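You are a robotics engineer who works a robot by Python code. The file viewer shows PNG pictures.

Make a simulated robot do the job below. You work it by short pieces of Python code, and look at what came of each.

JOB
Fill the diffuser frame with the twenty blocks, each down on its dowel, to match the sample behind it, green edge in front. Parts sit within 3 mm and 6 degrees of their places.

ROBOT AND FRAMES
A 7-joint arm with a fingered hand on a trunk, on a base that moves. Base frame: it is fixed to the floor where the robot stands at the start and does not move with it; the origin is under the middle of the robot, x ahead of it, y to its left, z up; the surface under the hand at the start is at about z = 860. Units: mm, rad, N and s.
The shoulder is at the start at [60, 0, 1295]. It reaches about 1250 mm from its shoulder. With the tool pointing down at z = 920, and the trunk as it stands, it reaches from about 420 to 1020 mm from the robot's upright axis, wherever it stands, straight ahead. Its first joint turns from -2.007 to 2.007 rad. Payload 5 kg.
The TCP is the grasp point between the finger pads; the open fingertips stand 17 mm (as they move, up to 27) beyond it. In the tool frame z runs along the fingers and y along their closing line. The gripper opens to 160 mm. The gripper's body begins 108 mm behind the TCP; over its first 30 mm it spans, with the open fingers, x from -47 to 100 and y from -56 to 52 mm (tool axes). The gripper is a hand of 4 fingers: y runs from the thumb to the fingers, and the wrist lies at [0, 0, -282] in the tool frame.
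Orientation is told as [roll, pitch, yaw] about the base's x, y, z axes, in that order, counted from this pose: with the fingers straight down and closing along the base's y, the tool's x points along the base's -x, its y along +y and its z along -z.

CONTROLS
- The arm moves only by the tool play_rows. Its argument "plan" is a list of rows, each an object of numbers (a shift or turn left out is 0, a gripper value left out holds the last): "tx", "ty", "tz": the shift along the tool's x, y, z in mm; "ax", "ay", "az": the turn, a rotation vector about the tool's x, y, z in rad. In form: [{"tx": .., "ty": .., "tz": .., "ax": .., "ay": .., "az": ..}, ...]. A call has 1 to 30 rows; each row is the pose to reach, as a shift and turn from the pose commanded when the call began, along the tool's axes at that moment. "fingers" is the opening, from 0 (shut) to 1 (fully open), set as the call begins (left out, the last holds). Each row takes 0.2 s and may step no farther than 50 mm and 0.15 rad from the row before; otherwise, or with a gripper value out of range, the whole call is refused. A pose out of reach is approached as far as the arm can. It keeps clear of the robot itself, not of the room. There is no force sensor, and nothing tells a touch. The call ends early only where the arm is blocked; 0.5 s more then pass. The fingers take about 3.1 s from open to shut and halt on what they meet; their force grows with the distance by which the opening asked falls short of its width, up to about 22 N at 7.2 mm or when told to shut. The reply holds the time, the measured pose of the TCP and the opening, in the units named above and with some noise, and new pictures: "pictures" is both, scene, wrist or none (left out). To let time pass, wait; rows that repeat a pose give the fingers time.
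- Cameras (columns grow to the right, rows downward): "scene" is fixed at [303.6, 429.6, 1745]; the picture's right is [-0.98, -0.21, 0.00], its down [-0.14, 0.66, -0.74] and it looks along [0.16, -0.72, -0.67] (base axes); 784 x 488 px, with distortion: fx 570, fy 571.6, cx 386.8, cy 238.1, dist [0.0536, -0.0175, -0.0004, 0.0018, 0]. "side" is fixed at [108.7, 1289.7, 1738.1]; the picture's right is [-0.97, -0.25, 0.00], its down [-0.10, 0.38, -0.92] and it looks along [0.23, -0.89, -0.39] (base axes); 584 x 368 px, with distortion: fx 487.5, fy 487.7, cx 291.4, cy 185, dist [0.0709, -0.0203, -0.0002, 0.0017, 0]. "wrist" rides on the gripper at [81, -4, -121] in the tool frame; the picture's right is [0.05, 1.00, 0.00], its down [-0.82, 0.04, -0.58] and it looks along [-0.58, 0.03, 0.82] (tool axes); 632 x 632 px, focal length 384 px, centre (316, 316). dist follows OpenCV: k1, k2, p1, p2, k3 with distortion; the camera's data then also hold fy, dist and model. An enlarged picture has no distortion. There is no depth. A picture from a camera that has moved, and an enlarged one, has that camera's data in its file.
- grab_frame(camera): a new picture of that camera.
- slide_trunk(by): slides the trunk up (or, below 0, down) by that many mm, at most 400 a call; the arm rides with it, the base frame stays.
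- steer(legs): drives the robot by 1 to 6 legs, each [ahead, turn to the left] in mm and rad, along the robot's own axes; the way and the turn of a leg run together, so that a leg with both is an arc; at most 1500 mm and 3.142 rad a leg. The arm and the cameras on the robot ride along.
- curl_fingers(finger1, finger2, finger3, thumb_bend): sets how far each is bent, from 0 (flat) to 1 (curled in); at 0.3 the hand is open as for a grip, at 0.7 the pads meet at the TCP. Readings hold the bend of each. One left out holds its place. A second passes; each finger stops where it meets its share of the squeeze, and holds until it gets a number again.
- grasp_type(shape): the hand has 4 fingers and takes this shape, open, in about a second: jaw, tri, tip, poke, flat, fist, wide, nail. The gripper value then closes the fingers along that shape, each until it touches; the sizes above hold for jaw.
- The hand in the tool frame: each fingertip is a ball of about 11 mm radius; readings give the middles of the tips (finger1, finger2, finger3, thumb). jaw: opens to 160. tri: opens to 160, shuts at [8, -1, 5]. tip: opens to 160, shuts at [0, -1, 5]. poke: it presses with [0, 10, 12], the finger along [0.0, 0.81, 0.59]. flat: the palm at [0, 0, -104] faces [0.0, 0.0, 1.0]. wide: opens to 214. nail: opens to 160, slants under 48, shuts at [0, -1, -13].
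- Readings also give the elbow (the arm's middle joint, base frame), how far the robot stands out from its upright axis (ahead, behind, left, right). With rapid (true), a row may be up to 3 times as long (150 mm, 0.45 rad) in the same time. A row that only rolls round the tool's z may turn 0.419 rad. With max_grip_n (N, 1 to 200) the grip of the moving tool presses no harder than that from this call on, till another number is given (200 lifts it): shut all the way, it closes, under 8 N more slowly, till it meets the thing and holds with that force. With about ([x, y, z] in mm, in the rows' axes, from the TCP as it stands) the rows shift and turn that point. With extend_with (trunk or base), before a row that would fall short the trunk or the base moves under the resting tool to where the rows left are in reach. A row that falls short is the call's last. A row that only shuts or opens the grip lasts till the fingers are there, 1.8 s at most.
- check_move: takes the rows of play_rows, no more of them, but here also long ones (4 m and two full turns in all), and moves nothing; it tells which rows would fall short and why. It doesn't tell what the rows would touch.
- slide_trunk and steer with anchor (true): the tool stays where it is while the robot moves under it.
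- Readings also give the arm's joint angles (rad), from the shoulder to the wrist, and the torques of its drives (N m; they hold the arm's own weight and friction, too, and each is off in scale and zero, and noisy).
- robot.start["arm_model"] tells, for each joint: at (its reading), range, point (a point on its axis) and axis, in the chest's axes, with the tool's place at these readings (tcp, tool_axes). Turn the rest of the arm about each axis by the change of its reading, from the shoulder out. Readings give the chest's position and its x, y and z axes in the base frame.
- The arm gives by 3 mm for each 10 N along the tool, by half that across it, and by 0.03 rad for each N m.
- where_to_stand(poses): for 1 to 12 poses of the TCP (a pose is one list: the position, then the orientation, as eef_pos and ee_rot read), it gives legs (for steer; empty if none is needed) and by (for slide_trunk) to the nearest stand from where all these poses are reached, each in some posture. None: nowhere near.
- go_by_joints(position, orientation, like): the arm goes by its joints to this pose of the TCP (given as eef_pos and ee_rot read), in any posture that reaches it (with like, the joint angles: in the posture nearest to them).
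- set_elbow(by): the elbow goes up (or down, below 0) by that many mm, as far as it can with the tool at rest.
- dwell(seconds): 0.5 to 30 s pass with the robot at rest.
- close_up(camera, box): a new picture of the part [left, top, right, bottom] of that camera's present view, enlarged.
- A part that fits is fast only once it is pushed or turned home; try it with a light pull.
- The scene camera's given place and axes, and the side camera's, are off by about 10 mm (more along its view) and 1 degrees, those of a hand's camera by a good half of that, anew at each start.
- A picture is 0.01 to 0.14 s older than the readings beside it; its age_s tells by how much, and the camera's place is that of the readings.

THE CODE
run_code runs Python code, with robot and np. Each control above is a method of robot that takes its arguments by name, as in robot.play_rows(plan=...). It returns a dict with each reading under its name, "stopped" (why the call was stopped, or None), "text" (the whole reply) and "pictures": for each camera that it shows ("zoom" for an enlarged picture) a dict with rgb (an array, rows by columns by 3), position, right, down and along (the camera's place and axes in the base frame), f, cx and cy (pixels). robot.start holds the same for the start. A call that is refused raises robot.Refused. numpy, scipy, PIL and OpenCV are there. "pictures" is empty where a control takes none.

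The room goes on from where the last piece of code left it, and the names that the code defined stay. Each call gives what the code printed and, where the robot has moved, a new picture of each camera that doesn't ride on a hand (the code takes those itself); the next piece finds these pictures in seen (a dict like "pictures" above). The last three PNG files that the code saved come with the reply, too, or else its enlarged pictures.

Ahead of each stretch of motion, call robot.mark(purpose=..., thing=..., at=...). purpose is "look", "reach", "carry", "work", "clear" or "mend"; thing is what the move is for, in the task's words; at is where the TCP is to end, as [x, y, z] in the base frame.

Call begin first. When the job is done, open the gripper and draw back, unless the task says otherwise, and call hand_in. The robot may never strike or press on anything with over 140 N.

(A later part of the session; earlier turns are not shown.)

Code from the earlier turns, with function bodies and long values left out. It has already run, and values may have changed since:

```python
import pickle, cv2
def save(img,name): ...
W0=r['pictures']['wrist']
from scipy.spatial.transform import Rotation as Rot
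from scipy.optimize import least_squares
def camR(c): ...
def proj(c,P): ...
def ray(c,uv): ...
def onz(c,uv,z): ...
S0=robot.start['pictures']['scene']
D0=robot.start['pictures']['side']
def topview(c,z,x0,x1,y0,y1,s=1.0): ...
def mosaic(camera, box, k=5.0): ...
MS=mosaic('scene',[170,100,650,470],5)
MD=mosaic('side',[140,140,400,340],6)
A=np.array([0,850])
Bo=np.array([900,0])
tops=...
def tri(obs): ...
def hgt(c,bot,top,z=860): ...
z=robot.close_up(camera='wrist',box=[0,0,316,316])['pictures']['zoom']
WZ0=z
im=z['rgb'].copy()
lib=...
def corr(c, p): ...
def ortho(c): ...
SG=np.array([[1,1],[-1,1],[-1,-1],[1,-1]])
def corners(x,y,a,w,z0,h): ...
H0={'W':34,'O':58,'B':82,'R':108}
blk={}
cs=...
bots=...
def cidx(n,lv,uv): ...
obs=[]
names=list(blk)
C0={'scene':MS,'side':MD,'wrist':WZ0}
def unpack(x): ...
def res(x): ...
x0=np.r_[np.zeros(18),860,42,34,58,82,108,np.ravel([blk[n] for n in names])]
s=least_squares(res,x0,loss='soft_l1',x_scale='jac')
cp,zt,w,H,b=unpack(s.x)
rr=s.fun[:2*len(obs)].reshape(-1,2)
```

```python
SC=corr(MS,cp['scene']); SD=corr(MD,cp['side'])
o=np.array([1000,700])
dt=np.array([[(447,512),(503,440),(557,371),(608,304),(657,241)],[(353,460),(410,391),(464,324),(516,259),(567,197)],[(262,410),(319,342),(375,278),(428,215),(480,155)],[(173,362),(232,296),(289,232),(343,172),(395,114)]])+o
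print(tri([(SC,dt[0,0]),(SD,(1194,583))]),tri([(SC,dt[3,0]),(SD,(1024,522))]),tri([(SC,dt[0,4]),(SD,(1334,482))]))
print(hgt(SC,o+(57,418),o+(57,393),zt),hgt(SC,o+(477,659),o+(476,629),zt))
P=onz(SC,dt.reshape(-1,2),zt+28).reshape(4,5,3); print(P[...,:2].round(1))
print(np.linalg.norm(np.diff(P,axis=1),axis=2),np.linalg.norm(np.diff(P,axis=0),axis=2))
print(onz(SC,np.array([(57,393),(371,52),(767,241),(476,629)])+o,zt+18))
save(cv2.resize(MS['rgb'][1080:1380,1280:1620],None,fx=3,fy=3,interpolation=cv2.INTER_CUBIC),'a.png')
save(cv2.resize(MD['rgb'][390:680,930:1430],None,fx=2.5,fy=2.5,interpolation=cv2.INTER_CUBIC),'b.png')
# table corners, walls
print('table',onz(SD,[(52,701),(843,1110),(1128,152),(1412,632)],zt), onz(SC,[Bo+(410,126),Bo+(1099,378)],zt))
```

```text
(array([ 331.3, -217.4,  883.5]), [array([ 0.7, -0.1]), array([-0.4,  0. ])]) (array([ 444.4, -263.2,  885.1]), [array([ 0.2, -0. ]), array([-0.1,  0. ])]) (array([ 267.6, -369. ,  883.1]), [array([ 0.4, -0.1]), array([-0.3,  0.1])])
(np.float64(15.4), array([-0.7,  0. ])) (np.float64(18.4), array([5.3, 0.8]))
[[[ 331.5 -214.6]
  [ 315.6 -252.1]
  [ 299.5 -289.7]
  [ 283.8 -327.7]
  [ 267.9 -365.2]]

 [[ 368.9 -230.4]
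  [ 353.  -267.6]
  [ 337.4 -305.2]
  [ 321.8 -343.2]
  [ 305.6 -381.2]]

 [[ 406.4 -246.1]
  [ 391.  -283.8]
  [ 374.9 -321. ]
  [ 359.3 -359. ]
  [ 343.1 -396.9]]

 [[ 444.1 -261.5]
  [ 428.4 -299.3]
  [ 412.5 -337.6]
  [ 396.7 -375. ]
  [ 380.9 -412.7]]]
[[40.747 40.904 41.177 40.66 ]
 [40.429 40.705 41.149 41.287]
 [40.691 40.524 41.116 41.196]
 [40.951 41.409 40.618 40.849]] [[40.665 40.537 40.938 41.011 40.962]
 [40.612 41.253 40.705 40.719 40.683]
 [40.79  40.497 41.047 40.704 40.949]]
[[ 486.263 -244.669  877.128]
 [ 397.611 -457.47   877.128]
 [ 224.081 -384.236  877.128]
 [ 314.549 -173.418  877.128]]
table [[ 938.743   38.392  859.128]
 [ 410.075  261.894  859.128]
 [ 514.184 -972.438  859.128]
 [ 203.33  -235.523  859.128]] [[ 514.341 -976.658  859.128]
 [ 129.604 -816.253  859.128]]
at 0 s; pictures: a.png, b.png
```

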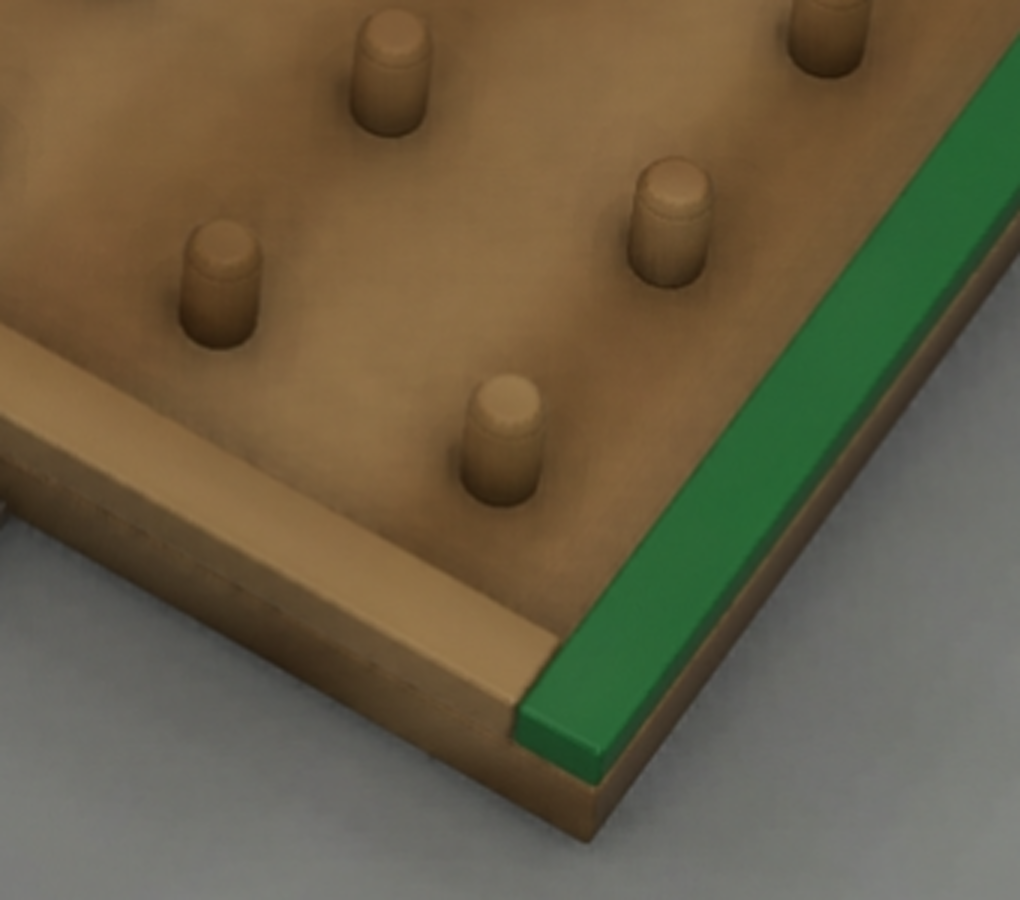

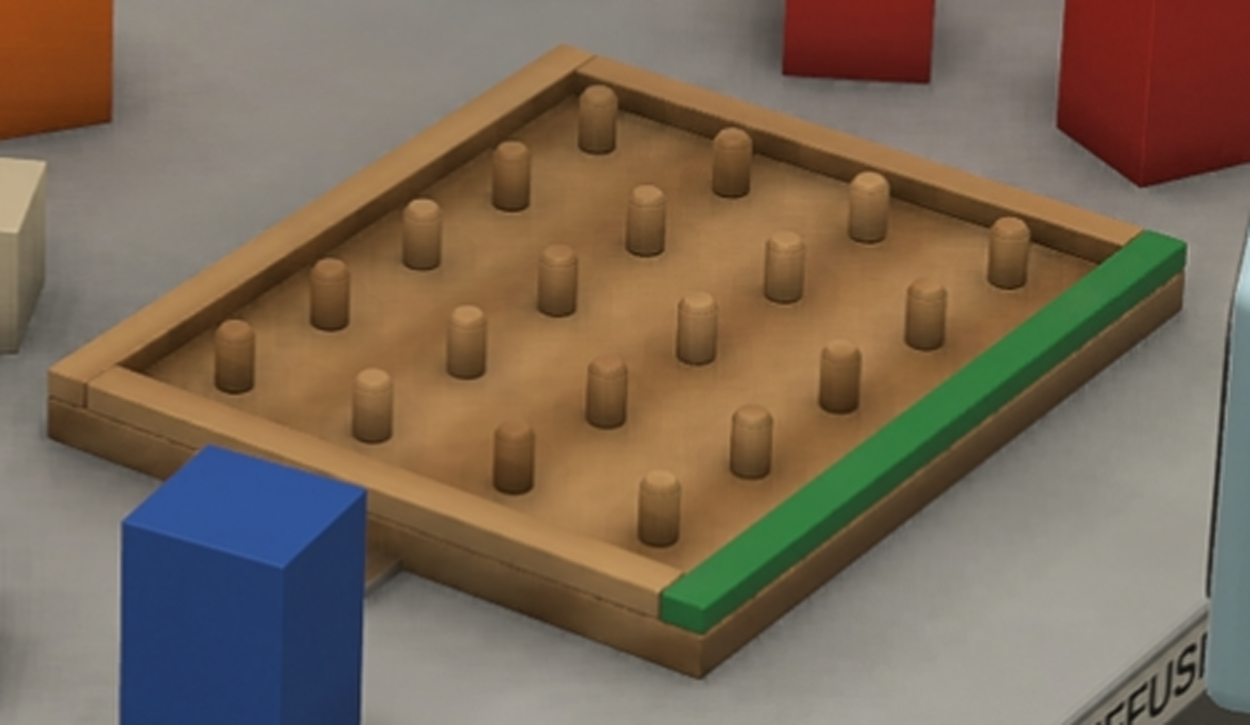

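```python
Rt0=np.diag([-1.,1,-1])
def Rtool(yaw,roll=0,pitch=0): return Rot.from_euler('xyz',[roll,pitch,yaw]).as_matrix()@Rt0
am=robot.start['arm_model']
cmd_p=np.array([619.9-0.5,152.3,1119.4]); cmd_R=Rtool(0)
def rows_of(poses,p0=None,R0=None):
    p0=cmd_p if p0 is None else p0; R0=cmd_R if R0 is None else R0
    out=[]
    for p,R in poses:
        t=R0.T@(np.array(p)-p0); a=Rot.from_matrix(R0.T@R).as_rotvec()
        out.append(dict(zip(['tx','ty','tz','ax','ay','az'],[float(v) for v in np.r_[t,a]])))
    return out
fy=np.radians(-22.7)
for nm,p,yw in [('c00',(331,-215,900),fy),('c00',(331,-215,900),fy-np.pi/2),('c04',(268,-365,900),fy),('c00 high',(331,-215,1100),fy),('c01 red',(315,-252,1060),fy),('W5',(472,-900,890),-1.59),('B4',(401,-79,940),-0.27),('R2',(354,-852,965),-0.77)]:
    r=robot.check_move(plan=rows_of([((p[0],p[1],1119),Rtool(yw)),(p,Rtool(yw))]))
    print(nm,r['text'])
print('chest',onz(S0,[(590,288),(582,480),(660,298)],1185), tri([(S0,(590,288)),(D0,(387,173))]))
print('floor line',onz(SD,[(1140,985),(1555,1170)],0))
```

```text
c00 would fall short: row 2 (row 2: joint 4 at its end (1 is at the shoulder); short by 198.0 mm and 0.0 rad; another posture of the arm reaches the last pose; with extend_with the robot looks for a place from which the rows are in reach)
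fingertips at the last pose, as now bent (base frame): [[339.0, -120.0, 893.0], [366.0, -132.0, 893.0], [394.0, -144.0, 893.0], [296.0, -300.0, 896.0]]
c00 would fall short: row 2 (row 2: joint 4 at its end (1 is at the shoulder); short by 198.0 mm and 0.0 rad; another posture of the arm reaches the last pose; with extend_with the robot looks for a place from which the rows are in reach)
fingertips at the last pose, as now bent (base frame): [[426.0, -222.0, 893.0], [415.0, -250.0, 893.0], [403.0, -277.0, 893.0], [247.0, -180.0, 896.0]]
c04 every row is in reach
fingertips at the last pose, as now bent (base frame): [[276.0, -270.0, 893.0], [303.0, -282.0, 893.0], [331.0, -294.0, 893.0], [233.0, -450.0, 896.0]]
c00 high every row is in reach
fingertips at the last pose, as now bent (base frame): [[339.0, -120.0, 1093.0], [366.0, -132.0, 1093.0], [394.0, -144.0, 1093.0], [296.0, -300.0, 1096.0]]
c01 red every row is in reach
fingertips at the last pose, as now bent (base frame): [[323.0, -157.0, 1053.0], [350.0, -169.0, 1053.0], [378.0, -181.0, 1053.0], [280.0, -337.0, 1056.0]]
W5 would fall short: row 1, 2 (row 1: the arm is stretched; short by 37.0 mm and 0.052 rad; no clear posture reaches the last pose from here; it does with the tool turned by [-0.384, -0.367, 0.0] rad about the base axes; with extend_with the robot looks for a place from which the rows are in reach)
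fingertips at the last pose, as now bent (base frame): [[563.0, -872.0, 883.0], [563.0, -902.0, 883.0], [562.0, -932.0, 883.0], [381.0, -898.0, 886.0]]
B4 would fall short: row 2 (row 2: joint 4 at its end (1 is at the shoulder); short by 135.0 mm and 0.0 rad; another posture of the arm reaches the last pose; with extend_with the robot looks for a place from which the rows are in reach)
fingertips at the last pose, as now bent (base frame): [[397.0, 16.0, 933.0], [426.0, 8.0, 933.0], [454.0, 0.0, 933.0], [377.0, -168.0, 936.0]]
R2 every row is in reach
fingertips at the last pose, as now bent (base frame): [[396.0, -767.0, 958.0], [417.0, -787.0, 958.0], [439.0, -808.0, 958.0], [291.0, -918.0, 961.0]]
chest [[ 151.22  -132.689 1185.   ]
 [ 171.357  133.261 1185.   ]
 [  64.965 -133.974 1185.   ]] (array([ 167.4, -108.4, 1201.2]), [array([-9.4,  3.1]), array([ 3.7, -1.7])])
floor line [[ 480.542 -995.239    0.   ]
 [  80.641 -830.072    0.   ]]
at 0 s; pictures: scene, side
```

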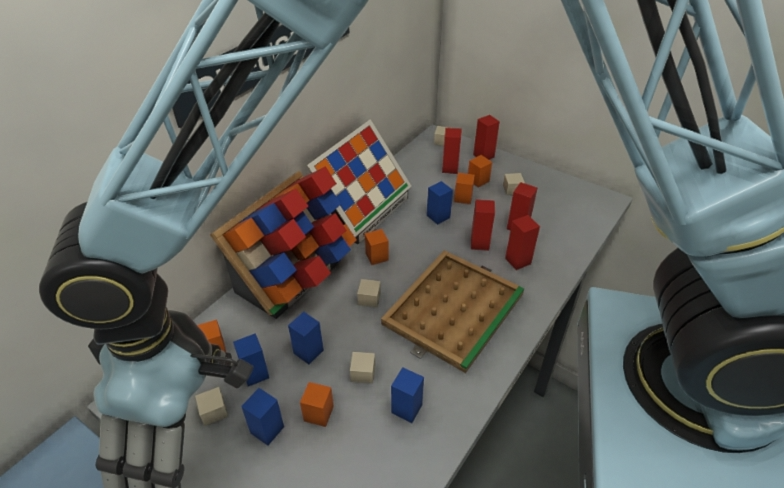

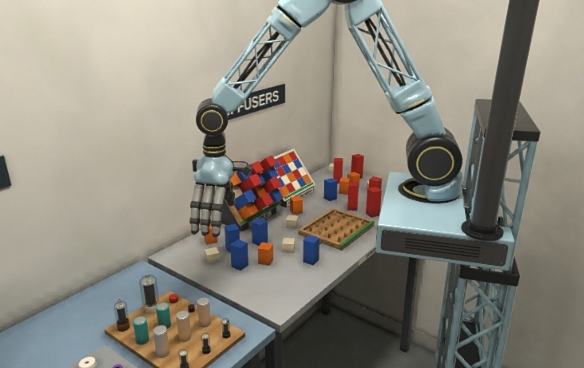

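```python
U=np.array([np.cos(fy),np.sin(fy)]);V=np.array([-np.sin(fy),np.cos(fy)])
def uv_(p): p=np.atleast_2d(p); return np.c_[p[:,:2]@U,p[:,:2]@V].round(0)
S0c=corr(ortho(dict(S0)),cp['scene']); D0c=corr(ortho(dict(D0)),cp['side'])
print('leg',uv_(onz(S0c,[(541,394)],0)),uv_(onz(SD,[(1112,1040)],0)))
print('table',uv_(onz(SD,[(52,701),(843,1110),(1128,152)],zt)))
print('skirt',uv_(onz(SD,[(1140,985),(1555,1170)],0)))
print({n:uv_(v)[0] for n,v in b.items()})
poses=[[331,-215,900,0,0,fy],[315,-252,1090,0,0,fy],[300,-290,900,0,0,fy],[284,-328,1050,0,0,fy],[268,-365,1000,0,0,fy],[472,-900,890,0,0,-1.59],[472,-900,1030,0,0,-1.59],[401,-79,1050,0,0,-0.27],[778,-119,915,0,0,-0.96],[239,-478,1080,0,0,-0.86]]
r=robot.where_to_stand(poses=poses); print(r['text'])
def fk(q):
    R=np.eye(3);t=np.zeros(3);pts=[]
    for i in range(7):
        p=np.array(am['point'][i]);a=np.array(am['axis'][i]);a=a/np.linalg.norm(a)
        pts.append(R@p+t)
        Ri=Rot.from_rotvec(a*(q[i]-am['at'][i])).as_matrix()
        t=t+R@(p-Ri@p); R=R@Ri
    return R@np.array(am['tcp'])+t, R@np.array(am['tool_axes']).T, np.array(pts)
for q4 in [0.035,0.2,0.4,0.6,0.8,1,1.5,2,2.3,2.45,2.566]:
    q=list(am['at']);q[3]=q4; P=fk(q)[2]; print(q4,np.linalg.norm(P[5]-P[1]).round(0),end='; ')
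z=robot.close_up(camera='side',box=[250,160,584,368])['pictures']['zoom'];save(z['rgb'],'a.png')
z=robot.close_up(camera='scene',box=[420,260,784,488])['pictures']['zoom'];save(z['rgb'],'b.png')
```

```text
leg [[ 334. -654.]] [[ 802. -647.]]
table [[ 851.  398.]
 [ 277.  400.]
 [ 850. -699.]]
skirt [[ 827. -733.]
 [ 395. -735.]]
{'W1': array([668., 277.]), 'B1': array([568., 249.]), 'B2': array([663., 183.]), 'B3': array([617.,  92.]), 'B4': array([401.,  82.]), 'O1': array([518., 177.]), 'O2': array([764., 191.]), 'W2': array([506.,  69.]), 'W3': array([603., -78.]), 'O3': array([ 662., -184.]), 'B5': array([ 623., -374.]), 'O4': array([ 611., -468.]), 'O5': array([ 615., -549.]), 'W4': array([ 529., -567.]), 'W5': array([ 783., -648.]), 'R1': array([ 700., -552.]), 'R2': array([ 655., -650.]), 'R3': array([ 499., -349.]), 'R4': array([ 455., -448.]), 'R5': array([ 405., -349.])}
legs: [[0.0, 1.19], [-403.9, 0.0], [0.0, -1.19]]
by: -100.0
0.035 961.0; 0.2 964.0; 0.4 958.0; 0.6 943.0; 0.8 918.0; 1 884.0; 1.5 762.0; 2 592.0; 2.3 472.0; 2.45 408.0; 2.566 357.0;
at 0 s; pictures: scene, side, a.png, b.png
```

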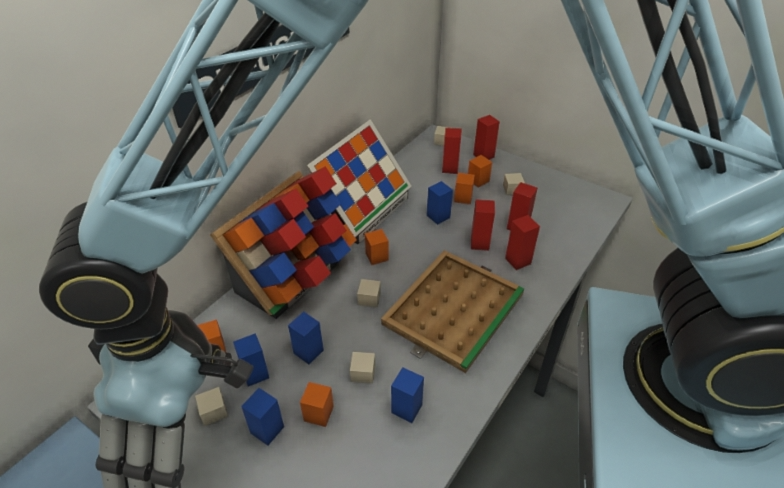

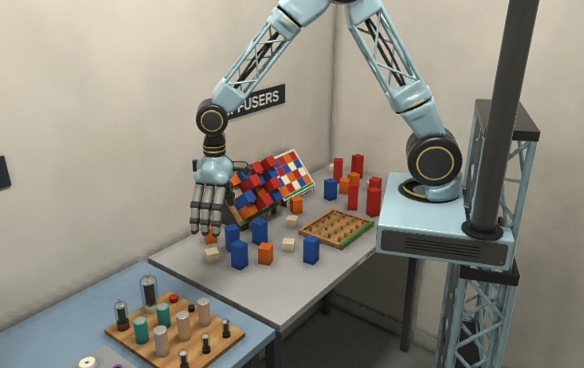

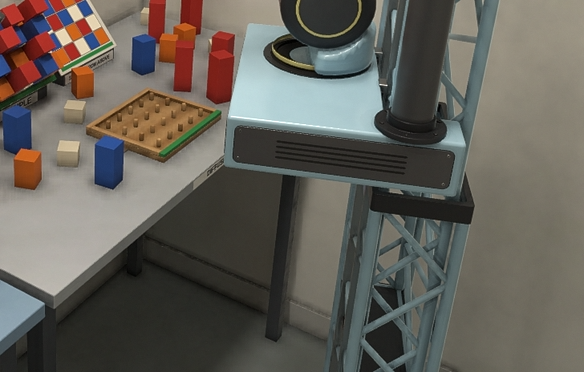

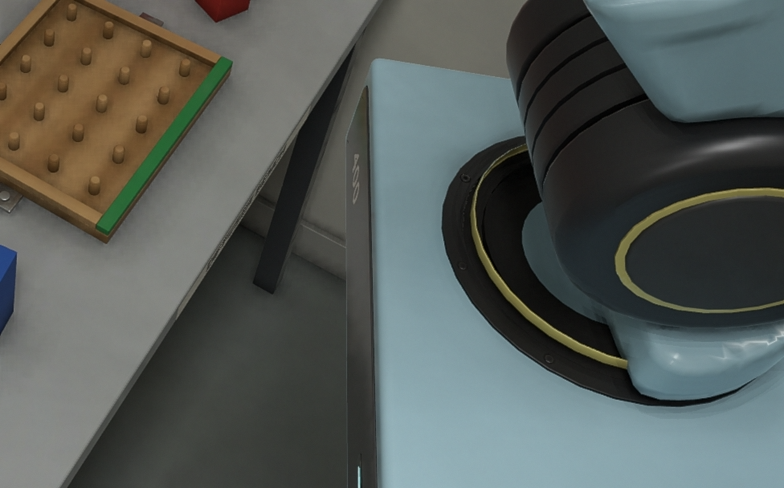

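```python
robot.mark(purpose='reach',thing='blocks and diffuser frame (one stand that reaches them all)',at=[619,152,1119])
r=robot.steer(legs=[[0,0.867],[-205,0],[0,-1.263]],anchor=True)
print(r['text'])
for k,v in r['pictures'].items(): print(k,{a:b_ for a,b_ in v.items() if a!='rgb'})
```

```text
t: 22.2
eef_pos: [616.9, 162.4, 1118.7]
ee_rot: [-0.002, 0.002, 0.009]
width: 160.2
shape: jaw
bend: [0.3, 0.3, 0.3, 0.3]
fingertips: [[29.5, 90.3, 6.0], [-0.1, 90.3, 5.7], [-30.4, 89.8, 6.0], [0.5, -91.6, 4.3]]
joint angles: [-0.665, 0.766, 0.272, 1.438, -0.229, 0.969, -0.963]
joint torques: [2.43, -59.2, 1.96, -7.47, 0.17, 0.04, -0.6]
elbow: [280.4, -63.0, 1627.1]
trunk travel left (down, up): [-651.0, 339.0]
robot x, y, heading: [-132.2, -155.8, -0.376]
stands out: [642.0, 310.0, 685.0, 350.0]
chest position: [-132.5, -157.2, 1295.2]
chest axes: [[0.9291, -0.3699, -0.0002], [0.3699, 0.9291, -0.0004], [0.0003, 0.0003, 1.0]]
scene {'position': array([ 303.6,  429.6, 1745. ]), 'right': array([-0.977, -0.212,  0.   ]), 'down': array([-0.143,  0.658, -0.739]), 'along': array([ 0.157, -0.722, -0.673]), 'f': 570.0, 'cx': 386.8, 'cy': 238.1, 'fy': 571.6, 'dist': array([ 0.054, -0.018, -0.   ,  0.002,  0.   ]), 'model': 'radial', 'age_s': 0.123}
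at 22 s; pictures: scene, side
```

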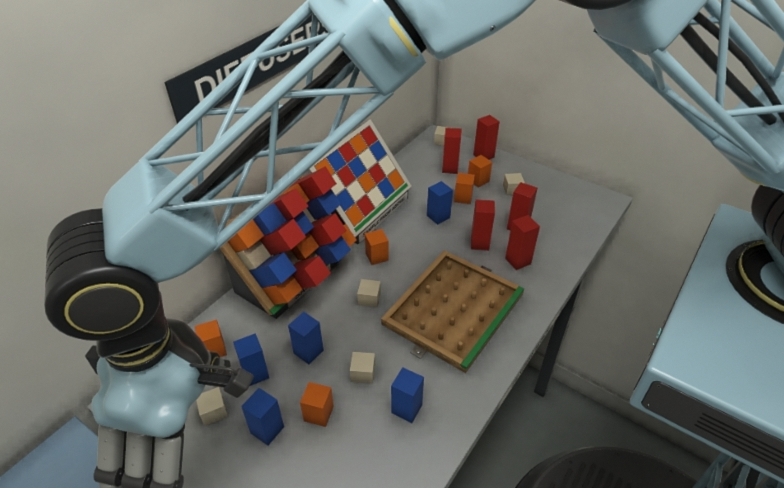

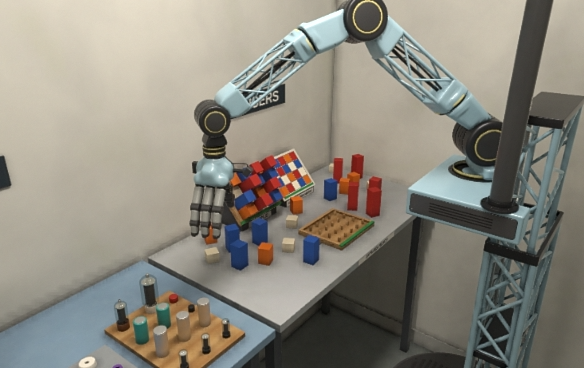

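```python
last=r
def fingers_at(row):
    r=robot.check_move(plan=[row]); 
    import re,json
    return np.array(json.loads(r['text'].split('(base frame):')[1].strip().split('\n')[0])),r
f,r_=fingers_at(dict(tx=0)); print(f,r_.keys())
print(fingers_at(dict(tx=0))[0]); print(fingers_at(dict(tz=3000))[0]-f); print(fingers_at(dict(tx=3000))[0]-f)
cmd_p=np.array(last['eef_pos']); cmd_R=Rtool(0.009)
for nm,p,yw in [('c00',(331,-215,900),fy),('c01 red',(315,-252,1100),fy),('c02',(300,-290,900),fy-np.pi/2),('c03',(284,-328,1013),fy),('W5',(472,-900,890),-1.59),('W5',(472,-900,890),0),('B4',(401,-79,940),-0.27),('O2',(778,-119,915),0.6)]:
    r=robot.check_move(plan=rows_of([((p[0],p[1],1119),Rtool(yw)),(p,Rtool(yw))]))
    print(nm,r['text'].split('\n')[0])
MS1=mosaic('scene',[170,100,650,470],5); ortho(MS1)
save(MS1['rgb'][0:1200,100:1300],'a.png')
```

```text
[[ 585.  252. 1113.]
 [ 615.  252. 1113.]
 [ 645.  252. 1113.]
 [ 617.   70. 1115.]] dict_keys(['stopped', 'text', 'every row is in reach', 'fingertips at the last pose, as now bent (base frame)', 'pictures'])
[[ 585.  252. 1113.]
 [ 615.  252. 1113.]
 [ 645.  252. 1113.]
 [ 617.   70. 1115.]]
Traceback (most recent call last):
  File "code12", line 8, in <module>
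    print(fingers_at(dict(tx=0))[0]); print(fingers_at(dict(tz=3000))[0]-f); print(fingers_at(dict(tx=3000))[0]-f)
                                            ~~~~~~~~~~^^^^^^^^^^^^^^^
  File "code12", line 4, in fingers_at
    r=robot.check_move(plan=[row]);
Refused: 3000 is not a number from -1500 to 1500
at 22 s; pictures: scene, side
```

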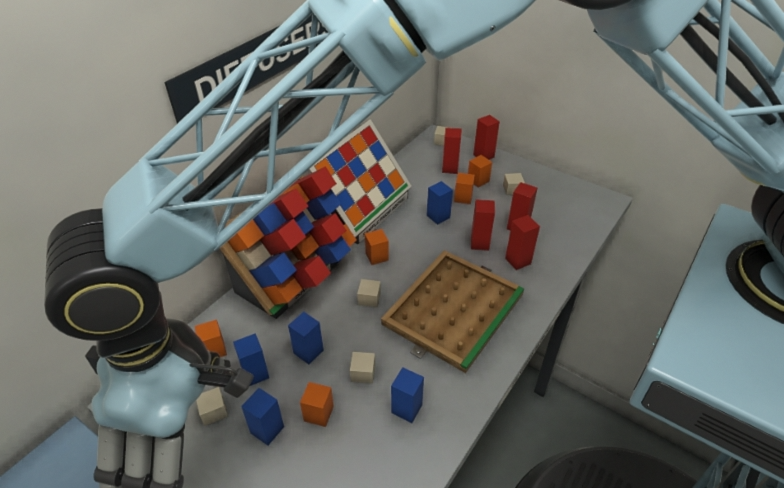

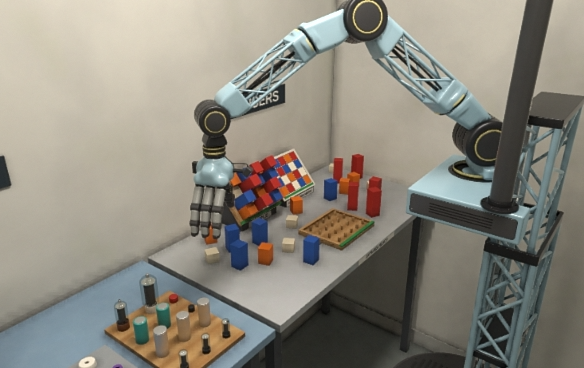

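```python
KEY='fingertips at the last pose, as now bent (base frame)'
def sync(n=14):
    rng=np.random.default_rng(1); rows=[];F=[]
    for i in range(n):
        t=rng.uniform(-400,400,3); a=np.array([0,0,rng.uniform(-3,3)]) if i%3 else rng.uniform(-1.5,1.5,3)
        row=dict(zip(['tx','ty','tz','ax','ay','az'],map(float,np.r_[t,a])))
        F.append(np.array(robot.check_move(plan=[row])[KEY])); rows.append((t,Rot.from_rotvec(a).as_matrix()))
    def f(x):
        R=cmd_R@Rot.from_rotvec(x[3:6]).as_matrix(); T=x[6:].reshape(4,3)
        return np.ravel([x[:3]+(t+T@Ra.T)@R.T-Fi for (t,Ra),Fi in zip(rows,F)])
    s=least_squares(f,np.r_[cmd_p,0,0,0,np.ravel(last['fingertips'])])
    return s.x[:3],cmd_R@Rot.from_rotvec(s.x[3:6]).as_matrix(),s.x[6:].reshape(4,3),s.fun.std()
def rpy(R): return Rot.from_matrix(R@Rt0.T).as_euler('xyz')
cmd_p=np.array(last['eef_pos']); cmd_R=Rtool(0.009)
p,R,T,e=sync(); print(p,rpy(R),T,e); cmd_p,cmd_R=p,R
for nm,p,yw in [('c00',(331,-215,900),fy),('c01 red',(315,-252,1100),fy),('c02',(300,-290,900),fy-np.pi/2),('c03',(284,-328,1013),fy),('W5',(472,-900,890),-1.59),('W5',(472,-900,890),0),('B4',(401,-79,940),-0.27),('O2',(778,-119,915),0.6)]:
    r=robot.check_move(plan=rows_of([((p[0],p[1],1119),Rtool(yw)),(p,Rtool(yw))]))
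    print(nm,r['text'].split('\n')[0])
save(MS['rgb'][0:1200,100:1300],'a.png')
```

```text
[ 616.046  162.052 1118.75 ] [-0.001 -0.001  0.009] [[ 29.918  89.998   5.979]
 [ -0.066  90.      5.957]
 [-29.935  89.898   6.014]
 [  0.12  -91.933   3.93 ]] 0.2762299339212554
c00 every row is in reach
c01 red every row is in reach
c02 every row is in reach
c03 every row is in reach
W5 every row is in reach
W5 every row is in reach
B4 every row is in reach
O2 every row is in reach
at 22 s; pictures: scene, side, a.png
```

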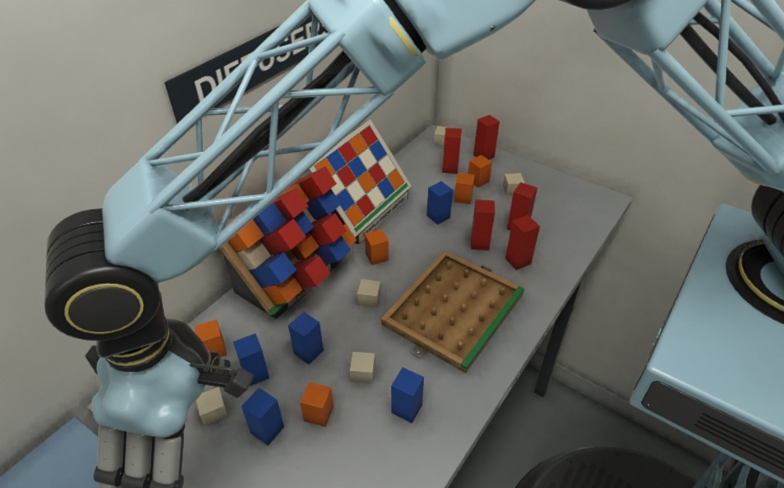

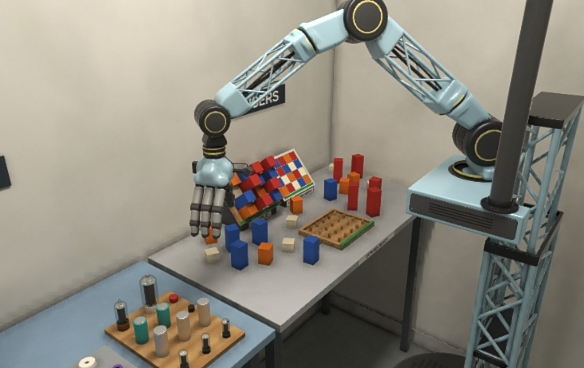

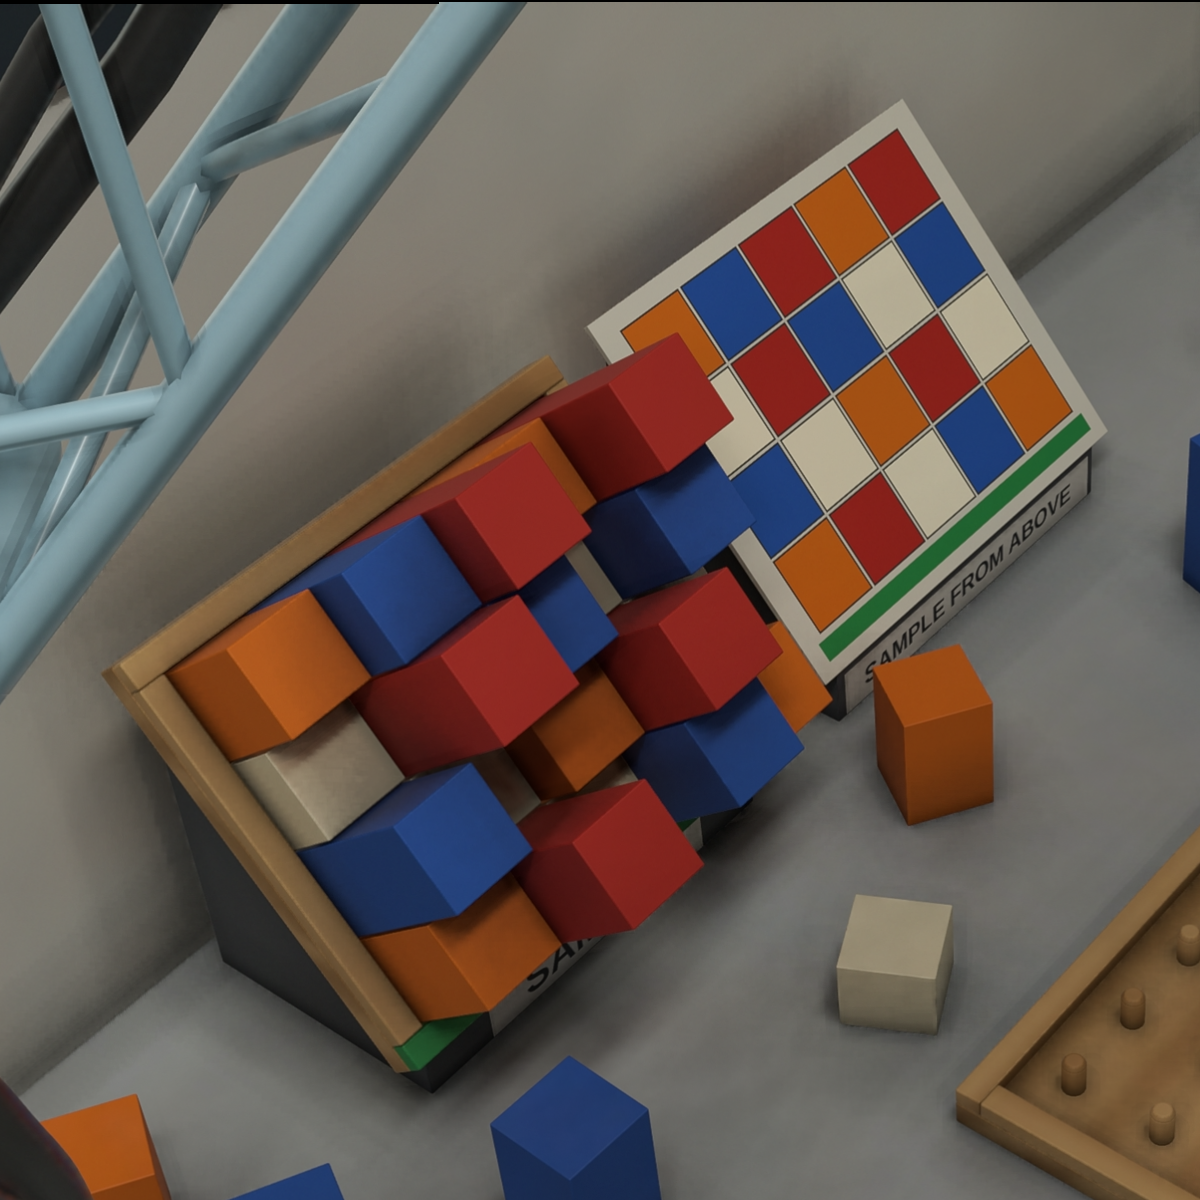

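```python
PAT=['ORWBO','BWORW','WRBWB','OBROR']  # row 0 = front (green), col 0 = left
HH={'W':34.3,'O':59.3,'B':84.3,'R':109.3}
U3=np.r_[U,0];V3=np.r_[V,0];Z3=np.array([0,0,1.])
def samp(x,r_,c_,du,dv,hh=None):
    th=x[3]; e1=U3*np.cos(th)+Z3*np.sin(th); n=-U3*np.sin(th)+Z3*np.cos(th)
    return x[0]*U3+x[1]*V3+x[2]*Z3+e1*(r_*41+du*19.7)+V3*(-c_*41+dv*19.7)+n*(HH[PAT[r_][c_]] if hh is None else hh)
cn=[(1,1),(1,-1),(-1,-1),(-1,1)]
so=[(SC,(0,1),[(667,831),(745,780),(804,863),(733,928)]),(SC,(3,4),[(708,384),(778,333),(833,417),(768,470)]),(SC,(3,0),[(326,644),(408,590),(471,678),(393,738)]),(SC,(1,3),[(757,622),(827,568),(883,650),(818,708)]),(SD,(0,1),[(721,338),(765,317),(798,371),(757,396)]),(SD,(3,4),[(752,109),(793,90),(823,140),(783,162)])]
s=least_squares(lambda x:np.ravel([proj(c,samp(x,*rc,*k))[0]-p for c,rc,ps in so for k,p in zip(cn,ps)]),[720,50,900,0.8]); SX=s.x; print(SX,s.fun.std())
for rc in [(0,0),(0,1),(0,3),(0,4),(1,0),(1,3),(2,1),(3,2),(3,4)]:
    print(rc,[np.r_[uv_(samp(SX,*rc,*k))[0],samp(SX,*rc,*k)[2].round()] for k in [(-1,1),(1,-1)]])
for a_,b_ in [((1003,99),(923,51)),((1207,431),(1053,267)),((929,683),(868,365))]:
    X,e=tri([(SC,a_),(SD,b_)]); print('card',uv_(X),X[2],e)
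r=robot.close_up(camera='side',box=[170,95,270,250]); save(r['pictures']['zoom']['rgb'],'a.png')
r=robot.grab_frame(camera='wrist'); save(r['pictures']['wrist']['rgb'],'b.png')
```

```text
[734.073  51.194 918.801   0.876] 2.1231063308667095
(0, 0) [array([676.,  71., 942.]), array([701.,  31., 972.])]
(0, 1) [array([637.,  30., 974.]), array([ 663.,  -10., 1004.])]
(0, 3) [array([657., -52., 958.]), array([682., -92., 988.])]
(0, 4) [array([676., -93., 942.]), array([ 701., -133.,  972.])]
(1, 0) [array([683.,  71., 989.]), array([ 708.,   31., 1019.])]
(1, 3) [array([ 664.,  -52., 1005.]), array([ 689.,  -92., 1035.])]
(2, 1) [array([ 690.,   30., 1037.]), array([ 715.,  -10., 1067.])]
(3, 2) [array([ 716.,  -11., 1068.]), array([ 741.,  -51., 1098.])]
(3, 4) [array([ 716.,  -93., 1068.]), array([ 741., -133., 1098.])]
card [[ 841. -403.]] 1030.6 [array([-1.6, -0.1]), array([1. , 0.1])]
card [[ 720. -402.]] 889.0 [array([-0.3,  0. ]), array([ 0.2, -0. ])]
card [[ 717. -179.]] 892.8 [array([-1.8, -0.1]), array([1.2, 0.1])]
at 22 s; pictures: a.png, b.png
```

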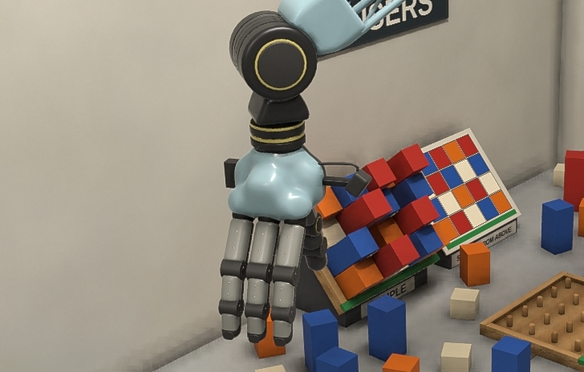

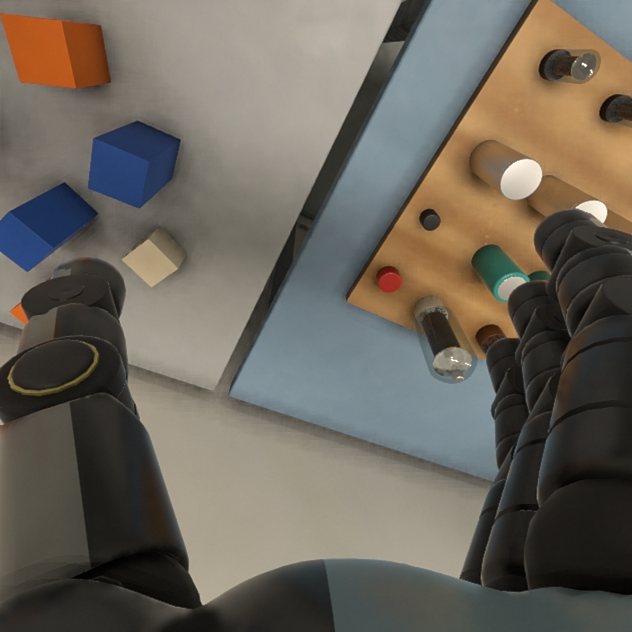

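```python
from scipy.spatial.transform import Slerp
def blend(pts,rad):
    pts=[np.array(p,float) for p in pts]; out=[pts[0]]
    rad=rad if np.ndim(rad) else [rad]*len(pts)
    for i in range(1,len(pts)-1):
        a,c,e=pts[i-1],pts[i],pts[i+1]
        la,le=np.linalg.norm(c-a),np.linalg.norm(e-c)
        ra=min(rad[i-1],la*(1 if i==1 else .5)); re=min(rad[i-1],le*(1 if i==len(pts)-2 else .5))
        p0=c+(a-c)/la*ra; p1=c+(e-c)/le*re
        for t in np.linspace(0,1,25): out.append((1-t)**2*p0+2*t*(1-t)*c+t*t*p1)
    out.append(pts[-1]); out=np.array(out)
    s=np.r_[0,np.cumsum(np.linalg.norm(np.diff(out,axis=0),axis=1))]
    ss=np.linspace(0,s[-1],300)
    return np.c_[[np.interp(ss,s+np.arange(len(s))*1e-9,out[:,k]) for k in range(3)]].T, ss
cmd_yaw=float(rpy(cmd_R)[2])
def eul(R,near):
    e=rpy(R); e[2]+=2*np.pi*np.round((near-e[2])/(2*np.pi)); return e
def make_path(pts,R1,yaw1,rad=60,rot=(0,0),p0=None,R0=None,yaw0=None):
    # dense poses; the turn runs from rot[0] mm after the start till rot[1] mm before the end
    p0=cmd_p if p0 is None else p0; R0=cmd_R if R0 is None else R0; yaw0=cmd_yaw if yaw0 is None else yaw0
    P,s=blend([p0]+list(pts),rad)
    t=np.clip((s-rot[0])/max(s[-1]-rot[0]-rot[1],1e-6),0,1); t=0.5*t+0.5*t*t*(3-2*t)
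    e0=eul(R0,yaw0); e1=eul(R1,yaw1)
    return P,e0+(e1-e0)*t[:,None]
def timed(P,E,v=44,w=0.135,ramp=2.0,slow0=None,slow1=None,nmin=1):
    dp=np.linalg.norm(np.diff(P,axis=0),axis=1); de=np.linalg.norm(np.diff(E,axis=0),axis=1)
    s=np.r_[0,np.cumsum(dp)]; sm=(s[1:]+s[:-1])/2; vv=np.full(len(dp),float(v))
    if slow0: vv=np.minimum(vv,slow0[1]+np.maximum(sm-slow0[0],0)*0.6)
    if slow1: vv=np.minimum(vv,slow1[1]+np.maximum(s[-1]-sm-slow1[0],0)*0.6)
    c=np.r_[0,np.cumsum(np.maximum(dp/vv,de/w)+1e-9)]; L=c[-1]
    N=max(int(np.ceil(L+ramp)),nmin); tt=np.linspace(0,N,N*20+1)
    rp=min(ramp,N/2); vel=np.minimum(1,np.minimum(tt,N-tt)/rp); d=np.cumsum(vel); d=d/d[-1]*L
    ci=d[20::20]
    Pi=np.c_[[np.interp(ci,c,P[:,k]) for k in range(3)]].T; Ei=np.c_[[np.interp(ci,c,E[:,k]) for k in range(3)]].T
    return Pi,Ei
LOG=[]
def play(Pi,Ei,check=True,**kw):
    global cmd_p,cmd_R,cmd_yaw,last
    for i0 in range(0,len(Pi),30):
        poses=[(p,Rtool(e[2],e[0],e[1])) for p,e in zip(Pi[i0:i0+30],Ei[i0:i0+30])]
        rows=rows_of(poses)
        if check:
            t=robot.check_move(plan=rows)['text']
            assert t.startswith('every row'),t
        r=robot.play_rows(plan=rows,**kw); last=r
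        cmd_p,cmd_R=np.array(poses[-1][0]),poses[-1][1]; cmd_yaw=Ei[i0:i0+30][-1][2]
        dp=np.array(r['eef_pos'])-cmd_p; da=Rot.from_matrix(Rtool(r['ee_rot'][2],*r['ee_rot'][:2])@cmd_R.T).as_rotvec()
        LOG.append((cmd_p.copy(),cmd_R.copy(),r))
        print('t',r['t'],'rows',len(rows),'cmd',cmd_p.round(1),'dp',dp.round(1),'da',(da*1000).round(0),'w',r['width'],'q7',r['joint angles'][6],'stopped',r['stopped'])
        if r['stopped']: print(r['text']); raise RuntimeError('stopped')
    return r
yw=b['W1'][2]-np.pi/2
tgt=np.r_[b['W1'][:2],978]
P,E=make_path([tgt+[0,0,60],tgt],Rtool(yw),yw,rad=120,rot=(0,20))
Pi,Ei=timed(P,E,nmin=10)
robot.mark(purpose='reach',thing='white block',at=[float(v) for v in tgt])
r=play(Pi,Ei,fingers=0.39); print(r['text'])
WA=ortho(robot.grab_frame(camera='wrist')['pictures']['wrist']); save(WA['rgb'],'a.png')
u=proj(D0c,cmd_p+[0,0,70])[0]; HZ1=ortho(robot.close_up(camera='side',box=[u[0]-60,u[1]-48,u[0]+60,u[1]+48])['pictures']['zoom']); save(cv2.resize(HZ1['rgb'],None,fx=2,fy=2,interpolation=cv2.INTER_CUBIC),'b.png')
u=proj(S0c,cmd_p+[0,0,50])[0]; HZ2=ortho(robot.close_up(camera='scene',box=[max(0,u[0]-120),u[1]-90,u[0]+120,u[1]+90])['pictures']['zoom']); save(HZ2['rgb'],'c.png')
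```

```text
t 24.7 rows 10 cmd [722.9  -1.9 978. ] dp [ 0.5 -0.2  0.1] da [ 3. -0.  3.] w 61.3 q7 -0.408 stopped None
t: 24.7
eef_pos: [723.4, -2.1, 978.1]
ee_rot: [0.002, 0.002, -0.909]
width: 61.3
shape: jaw
bend: [0.55, 0.55, 0.55, 0.54]
fingertips: [[29.9, 39.8, 5.7], [0.2, 40.0, 5.7], [-30.7, 40.5, 5.3], [0.6, -44.7, 3.4]]
joint angles: [-0.565, 0.998, 0.052, 1.29, -0.056, 0.853, -0.408]
joint torques: [1.17, -67.37, -0.2, -7.23, -0.03, -0.16, -0.61]
elbow: [356.5, -93.1, 1527.0]
joints allow a turn about the tool's z of: [4.014, -3.142]
trunk travel left (down, up): [-651.0, 339.0]
robot x, y, heading: [-132.2, -155.8, -0.376]
stands out: [817.0, 310.0, 554.0, 350.0]
chest position: [-132.7, -157.4, 1295.2]
chest axes: [[0.9292, -0.3695, -0.0001], [0.3695, 0.9292, -0.0002], [0.0001, 0.0002, 1.0]]
at 25 s; pictures: scene, side, a.png, b.png, c.png
```

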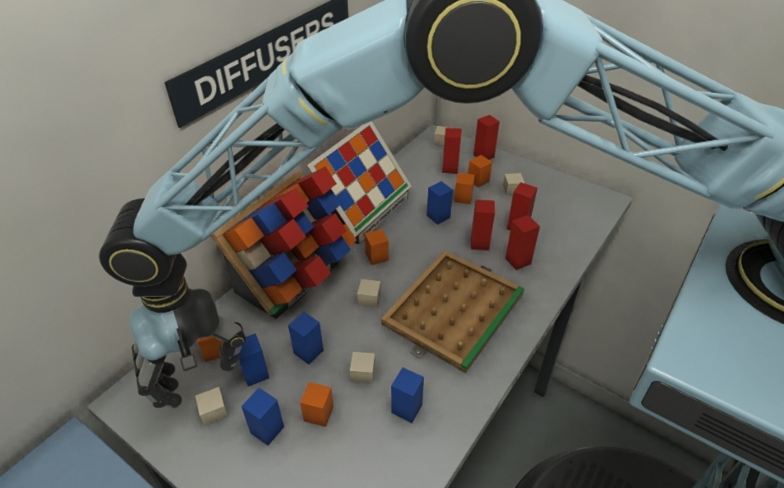

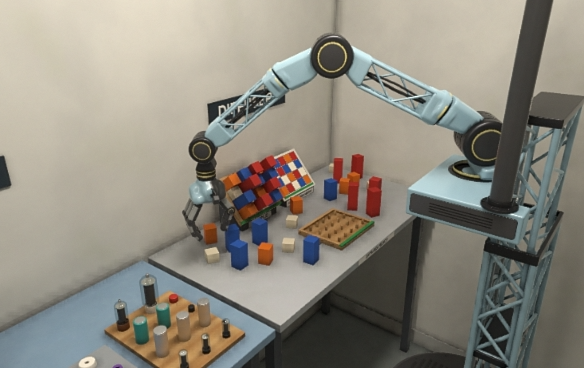

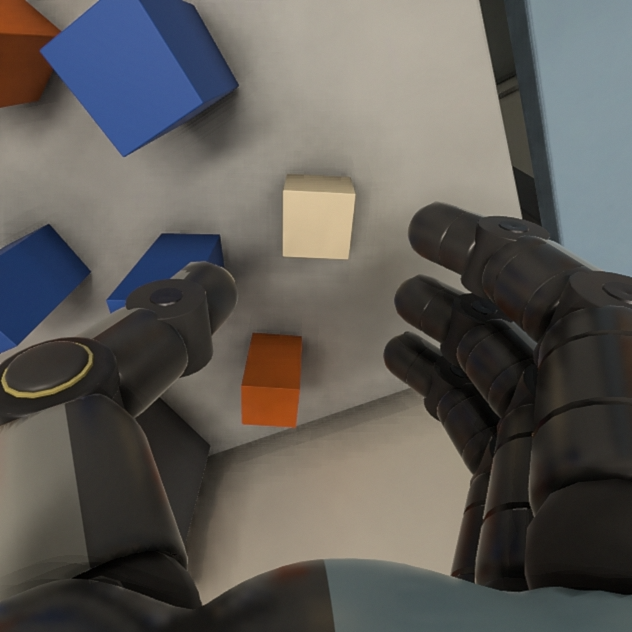

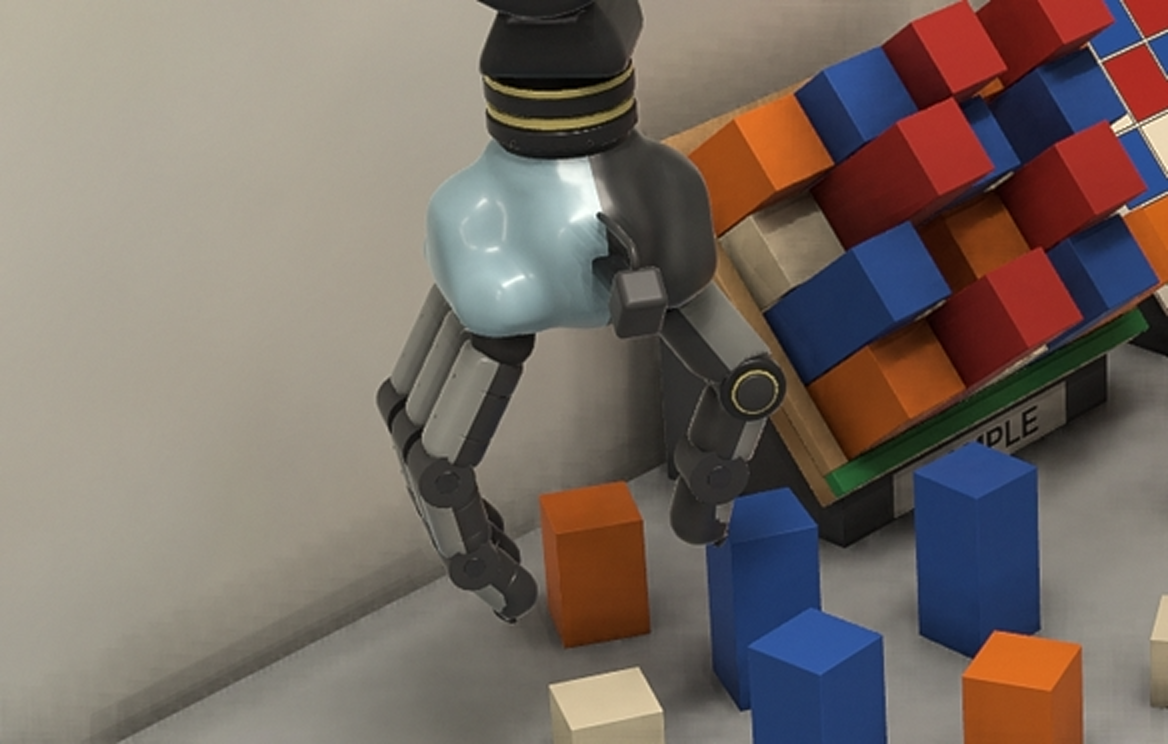

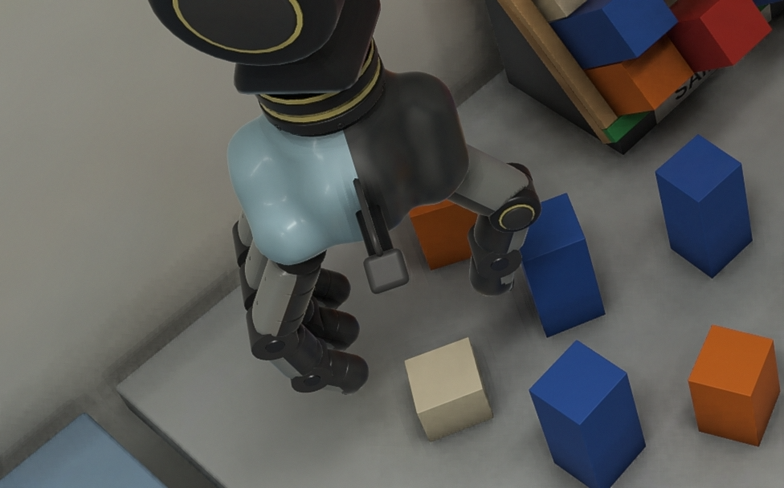

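```python
def ontool(c,uv,x):
    d=ray(c,uv)[0]@cmd_R; o_=(c['position']-cmd_p)@cmd_R; t=(x-o_[0])/d[0]; return (o_+t*d).round(1)
c1=corr(HZ1,cp['side']); c2=corr(HZ2,cp['scene']); cw=corr(WA,cp['wrist'])
def tt(obs):
    X,e=tri(obs); return ((X-cmd_p)@cmd_R).round(1),e
print('f1 pip',tt([(c1,(447/2,481/2)),(c2,(270,347)),(cw,(622,292))]))
print('f1 dip',tt([(c1,(473/2,567/2)),(c2,(311,383)),(cw,(513,225))]))
print('th mp',tt([(c1,(756/2,391/2)),(c2,(517,215)),(cw,(48,367))]))
print('th ip',tt([(c1,(717/2,479/2)),(c2,(507,264)),(cw,(166,297))]))
print('f1 base',ontool(c1,(500/2,345/2),32),'th base',ontool(c1,(680/2,300/2),5))
print('cam',tt([(c1,(640/2,300/2)),(c2,(386,270))]))
print('pip r',ontool(c1,(420/2,481/2),43),ontool(c1,(475/2,481/2),43),'thr',ontool(c1,(786/2,391/2),12),ontool(c1,(749/2,479/2),12))
print('nail f',ontool(c1,(512/2,623/2),30),'nail t',ontool(c1,(720/2,545/2),0))
wz=robot.close_up(camera='wrist',box=[150,170,500,420])['pictures']['zoom']; save(wz['rgb'],'a.png')
u=proj(D0c,cmd_p+[0,0,20])[0]; z=robot.close_up(camera='side',box=[u[0]-35,u[1]-25,u[0]+35,u[1]+25])['pictures']['zoom']; save(cv2.resize(z['rgb'],None,fx=2,fy=2,interpolation=cv2.INTER_CUBIC),'b.png')
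```

```text
f1 pip (array([ 43.3,  67.6, -54.2]), [array([-1. , -0.1]), array([ 2.1, -0.1]), array([1.4, 0.2])])
f1 dip (array([ 43.1,  59.5, -13.4]), [array([-0.1, -0.1]), array([-1.3, -0.6]), array([-1.9, -2.1])])
th mp (array([ 13.5, -69.4, -53.8]), [array([-0.3,  0.4]), array([0.2, 0.1]), array([-1.4,  1.2])])
th ip (array([  9.9, -53.5, -12.7]), [array([2.1, 1.6]), array([-5. , -0.9]), array([-3.2,  0.2])])
f1 base [  32.    39.1 -103.8] th base [  5.  -41.9 -97.4]
cam (array([  90.5,   -4.3, -141. ]), [array([-0.7, -0.3]), array([1.2, 0.3])])
pip r [ 43.   77.4 -55.9] [ 43.   55.7 -51.5] thr [ 12.  -83.1 -50.8] [ 12.  -65.  -12.8]
nail f [30.  43.2 23.2] nail t [  0.  -53.9  22.5]
at 25 s; pictures: a.png, b.png
```

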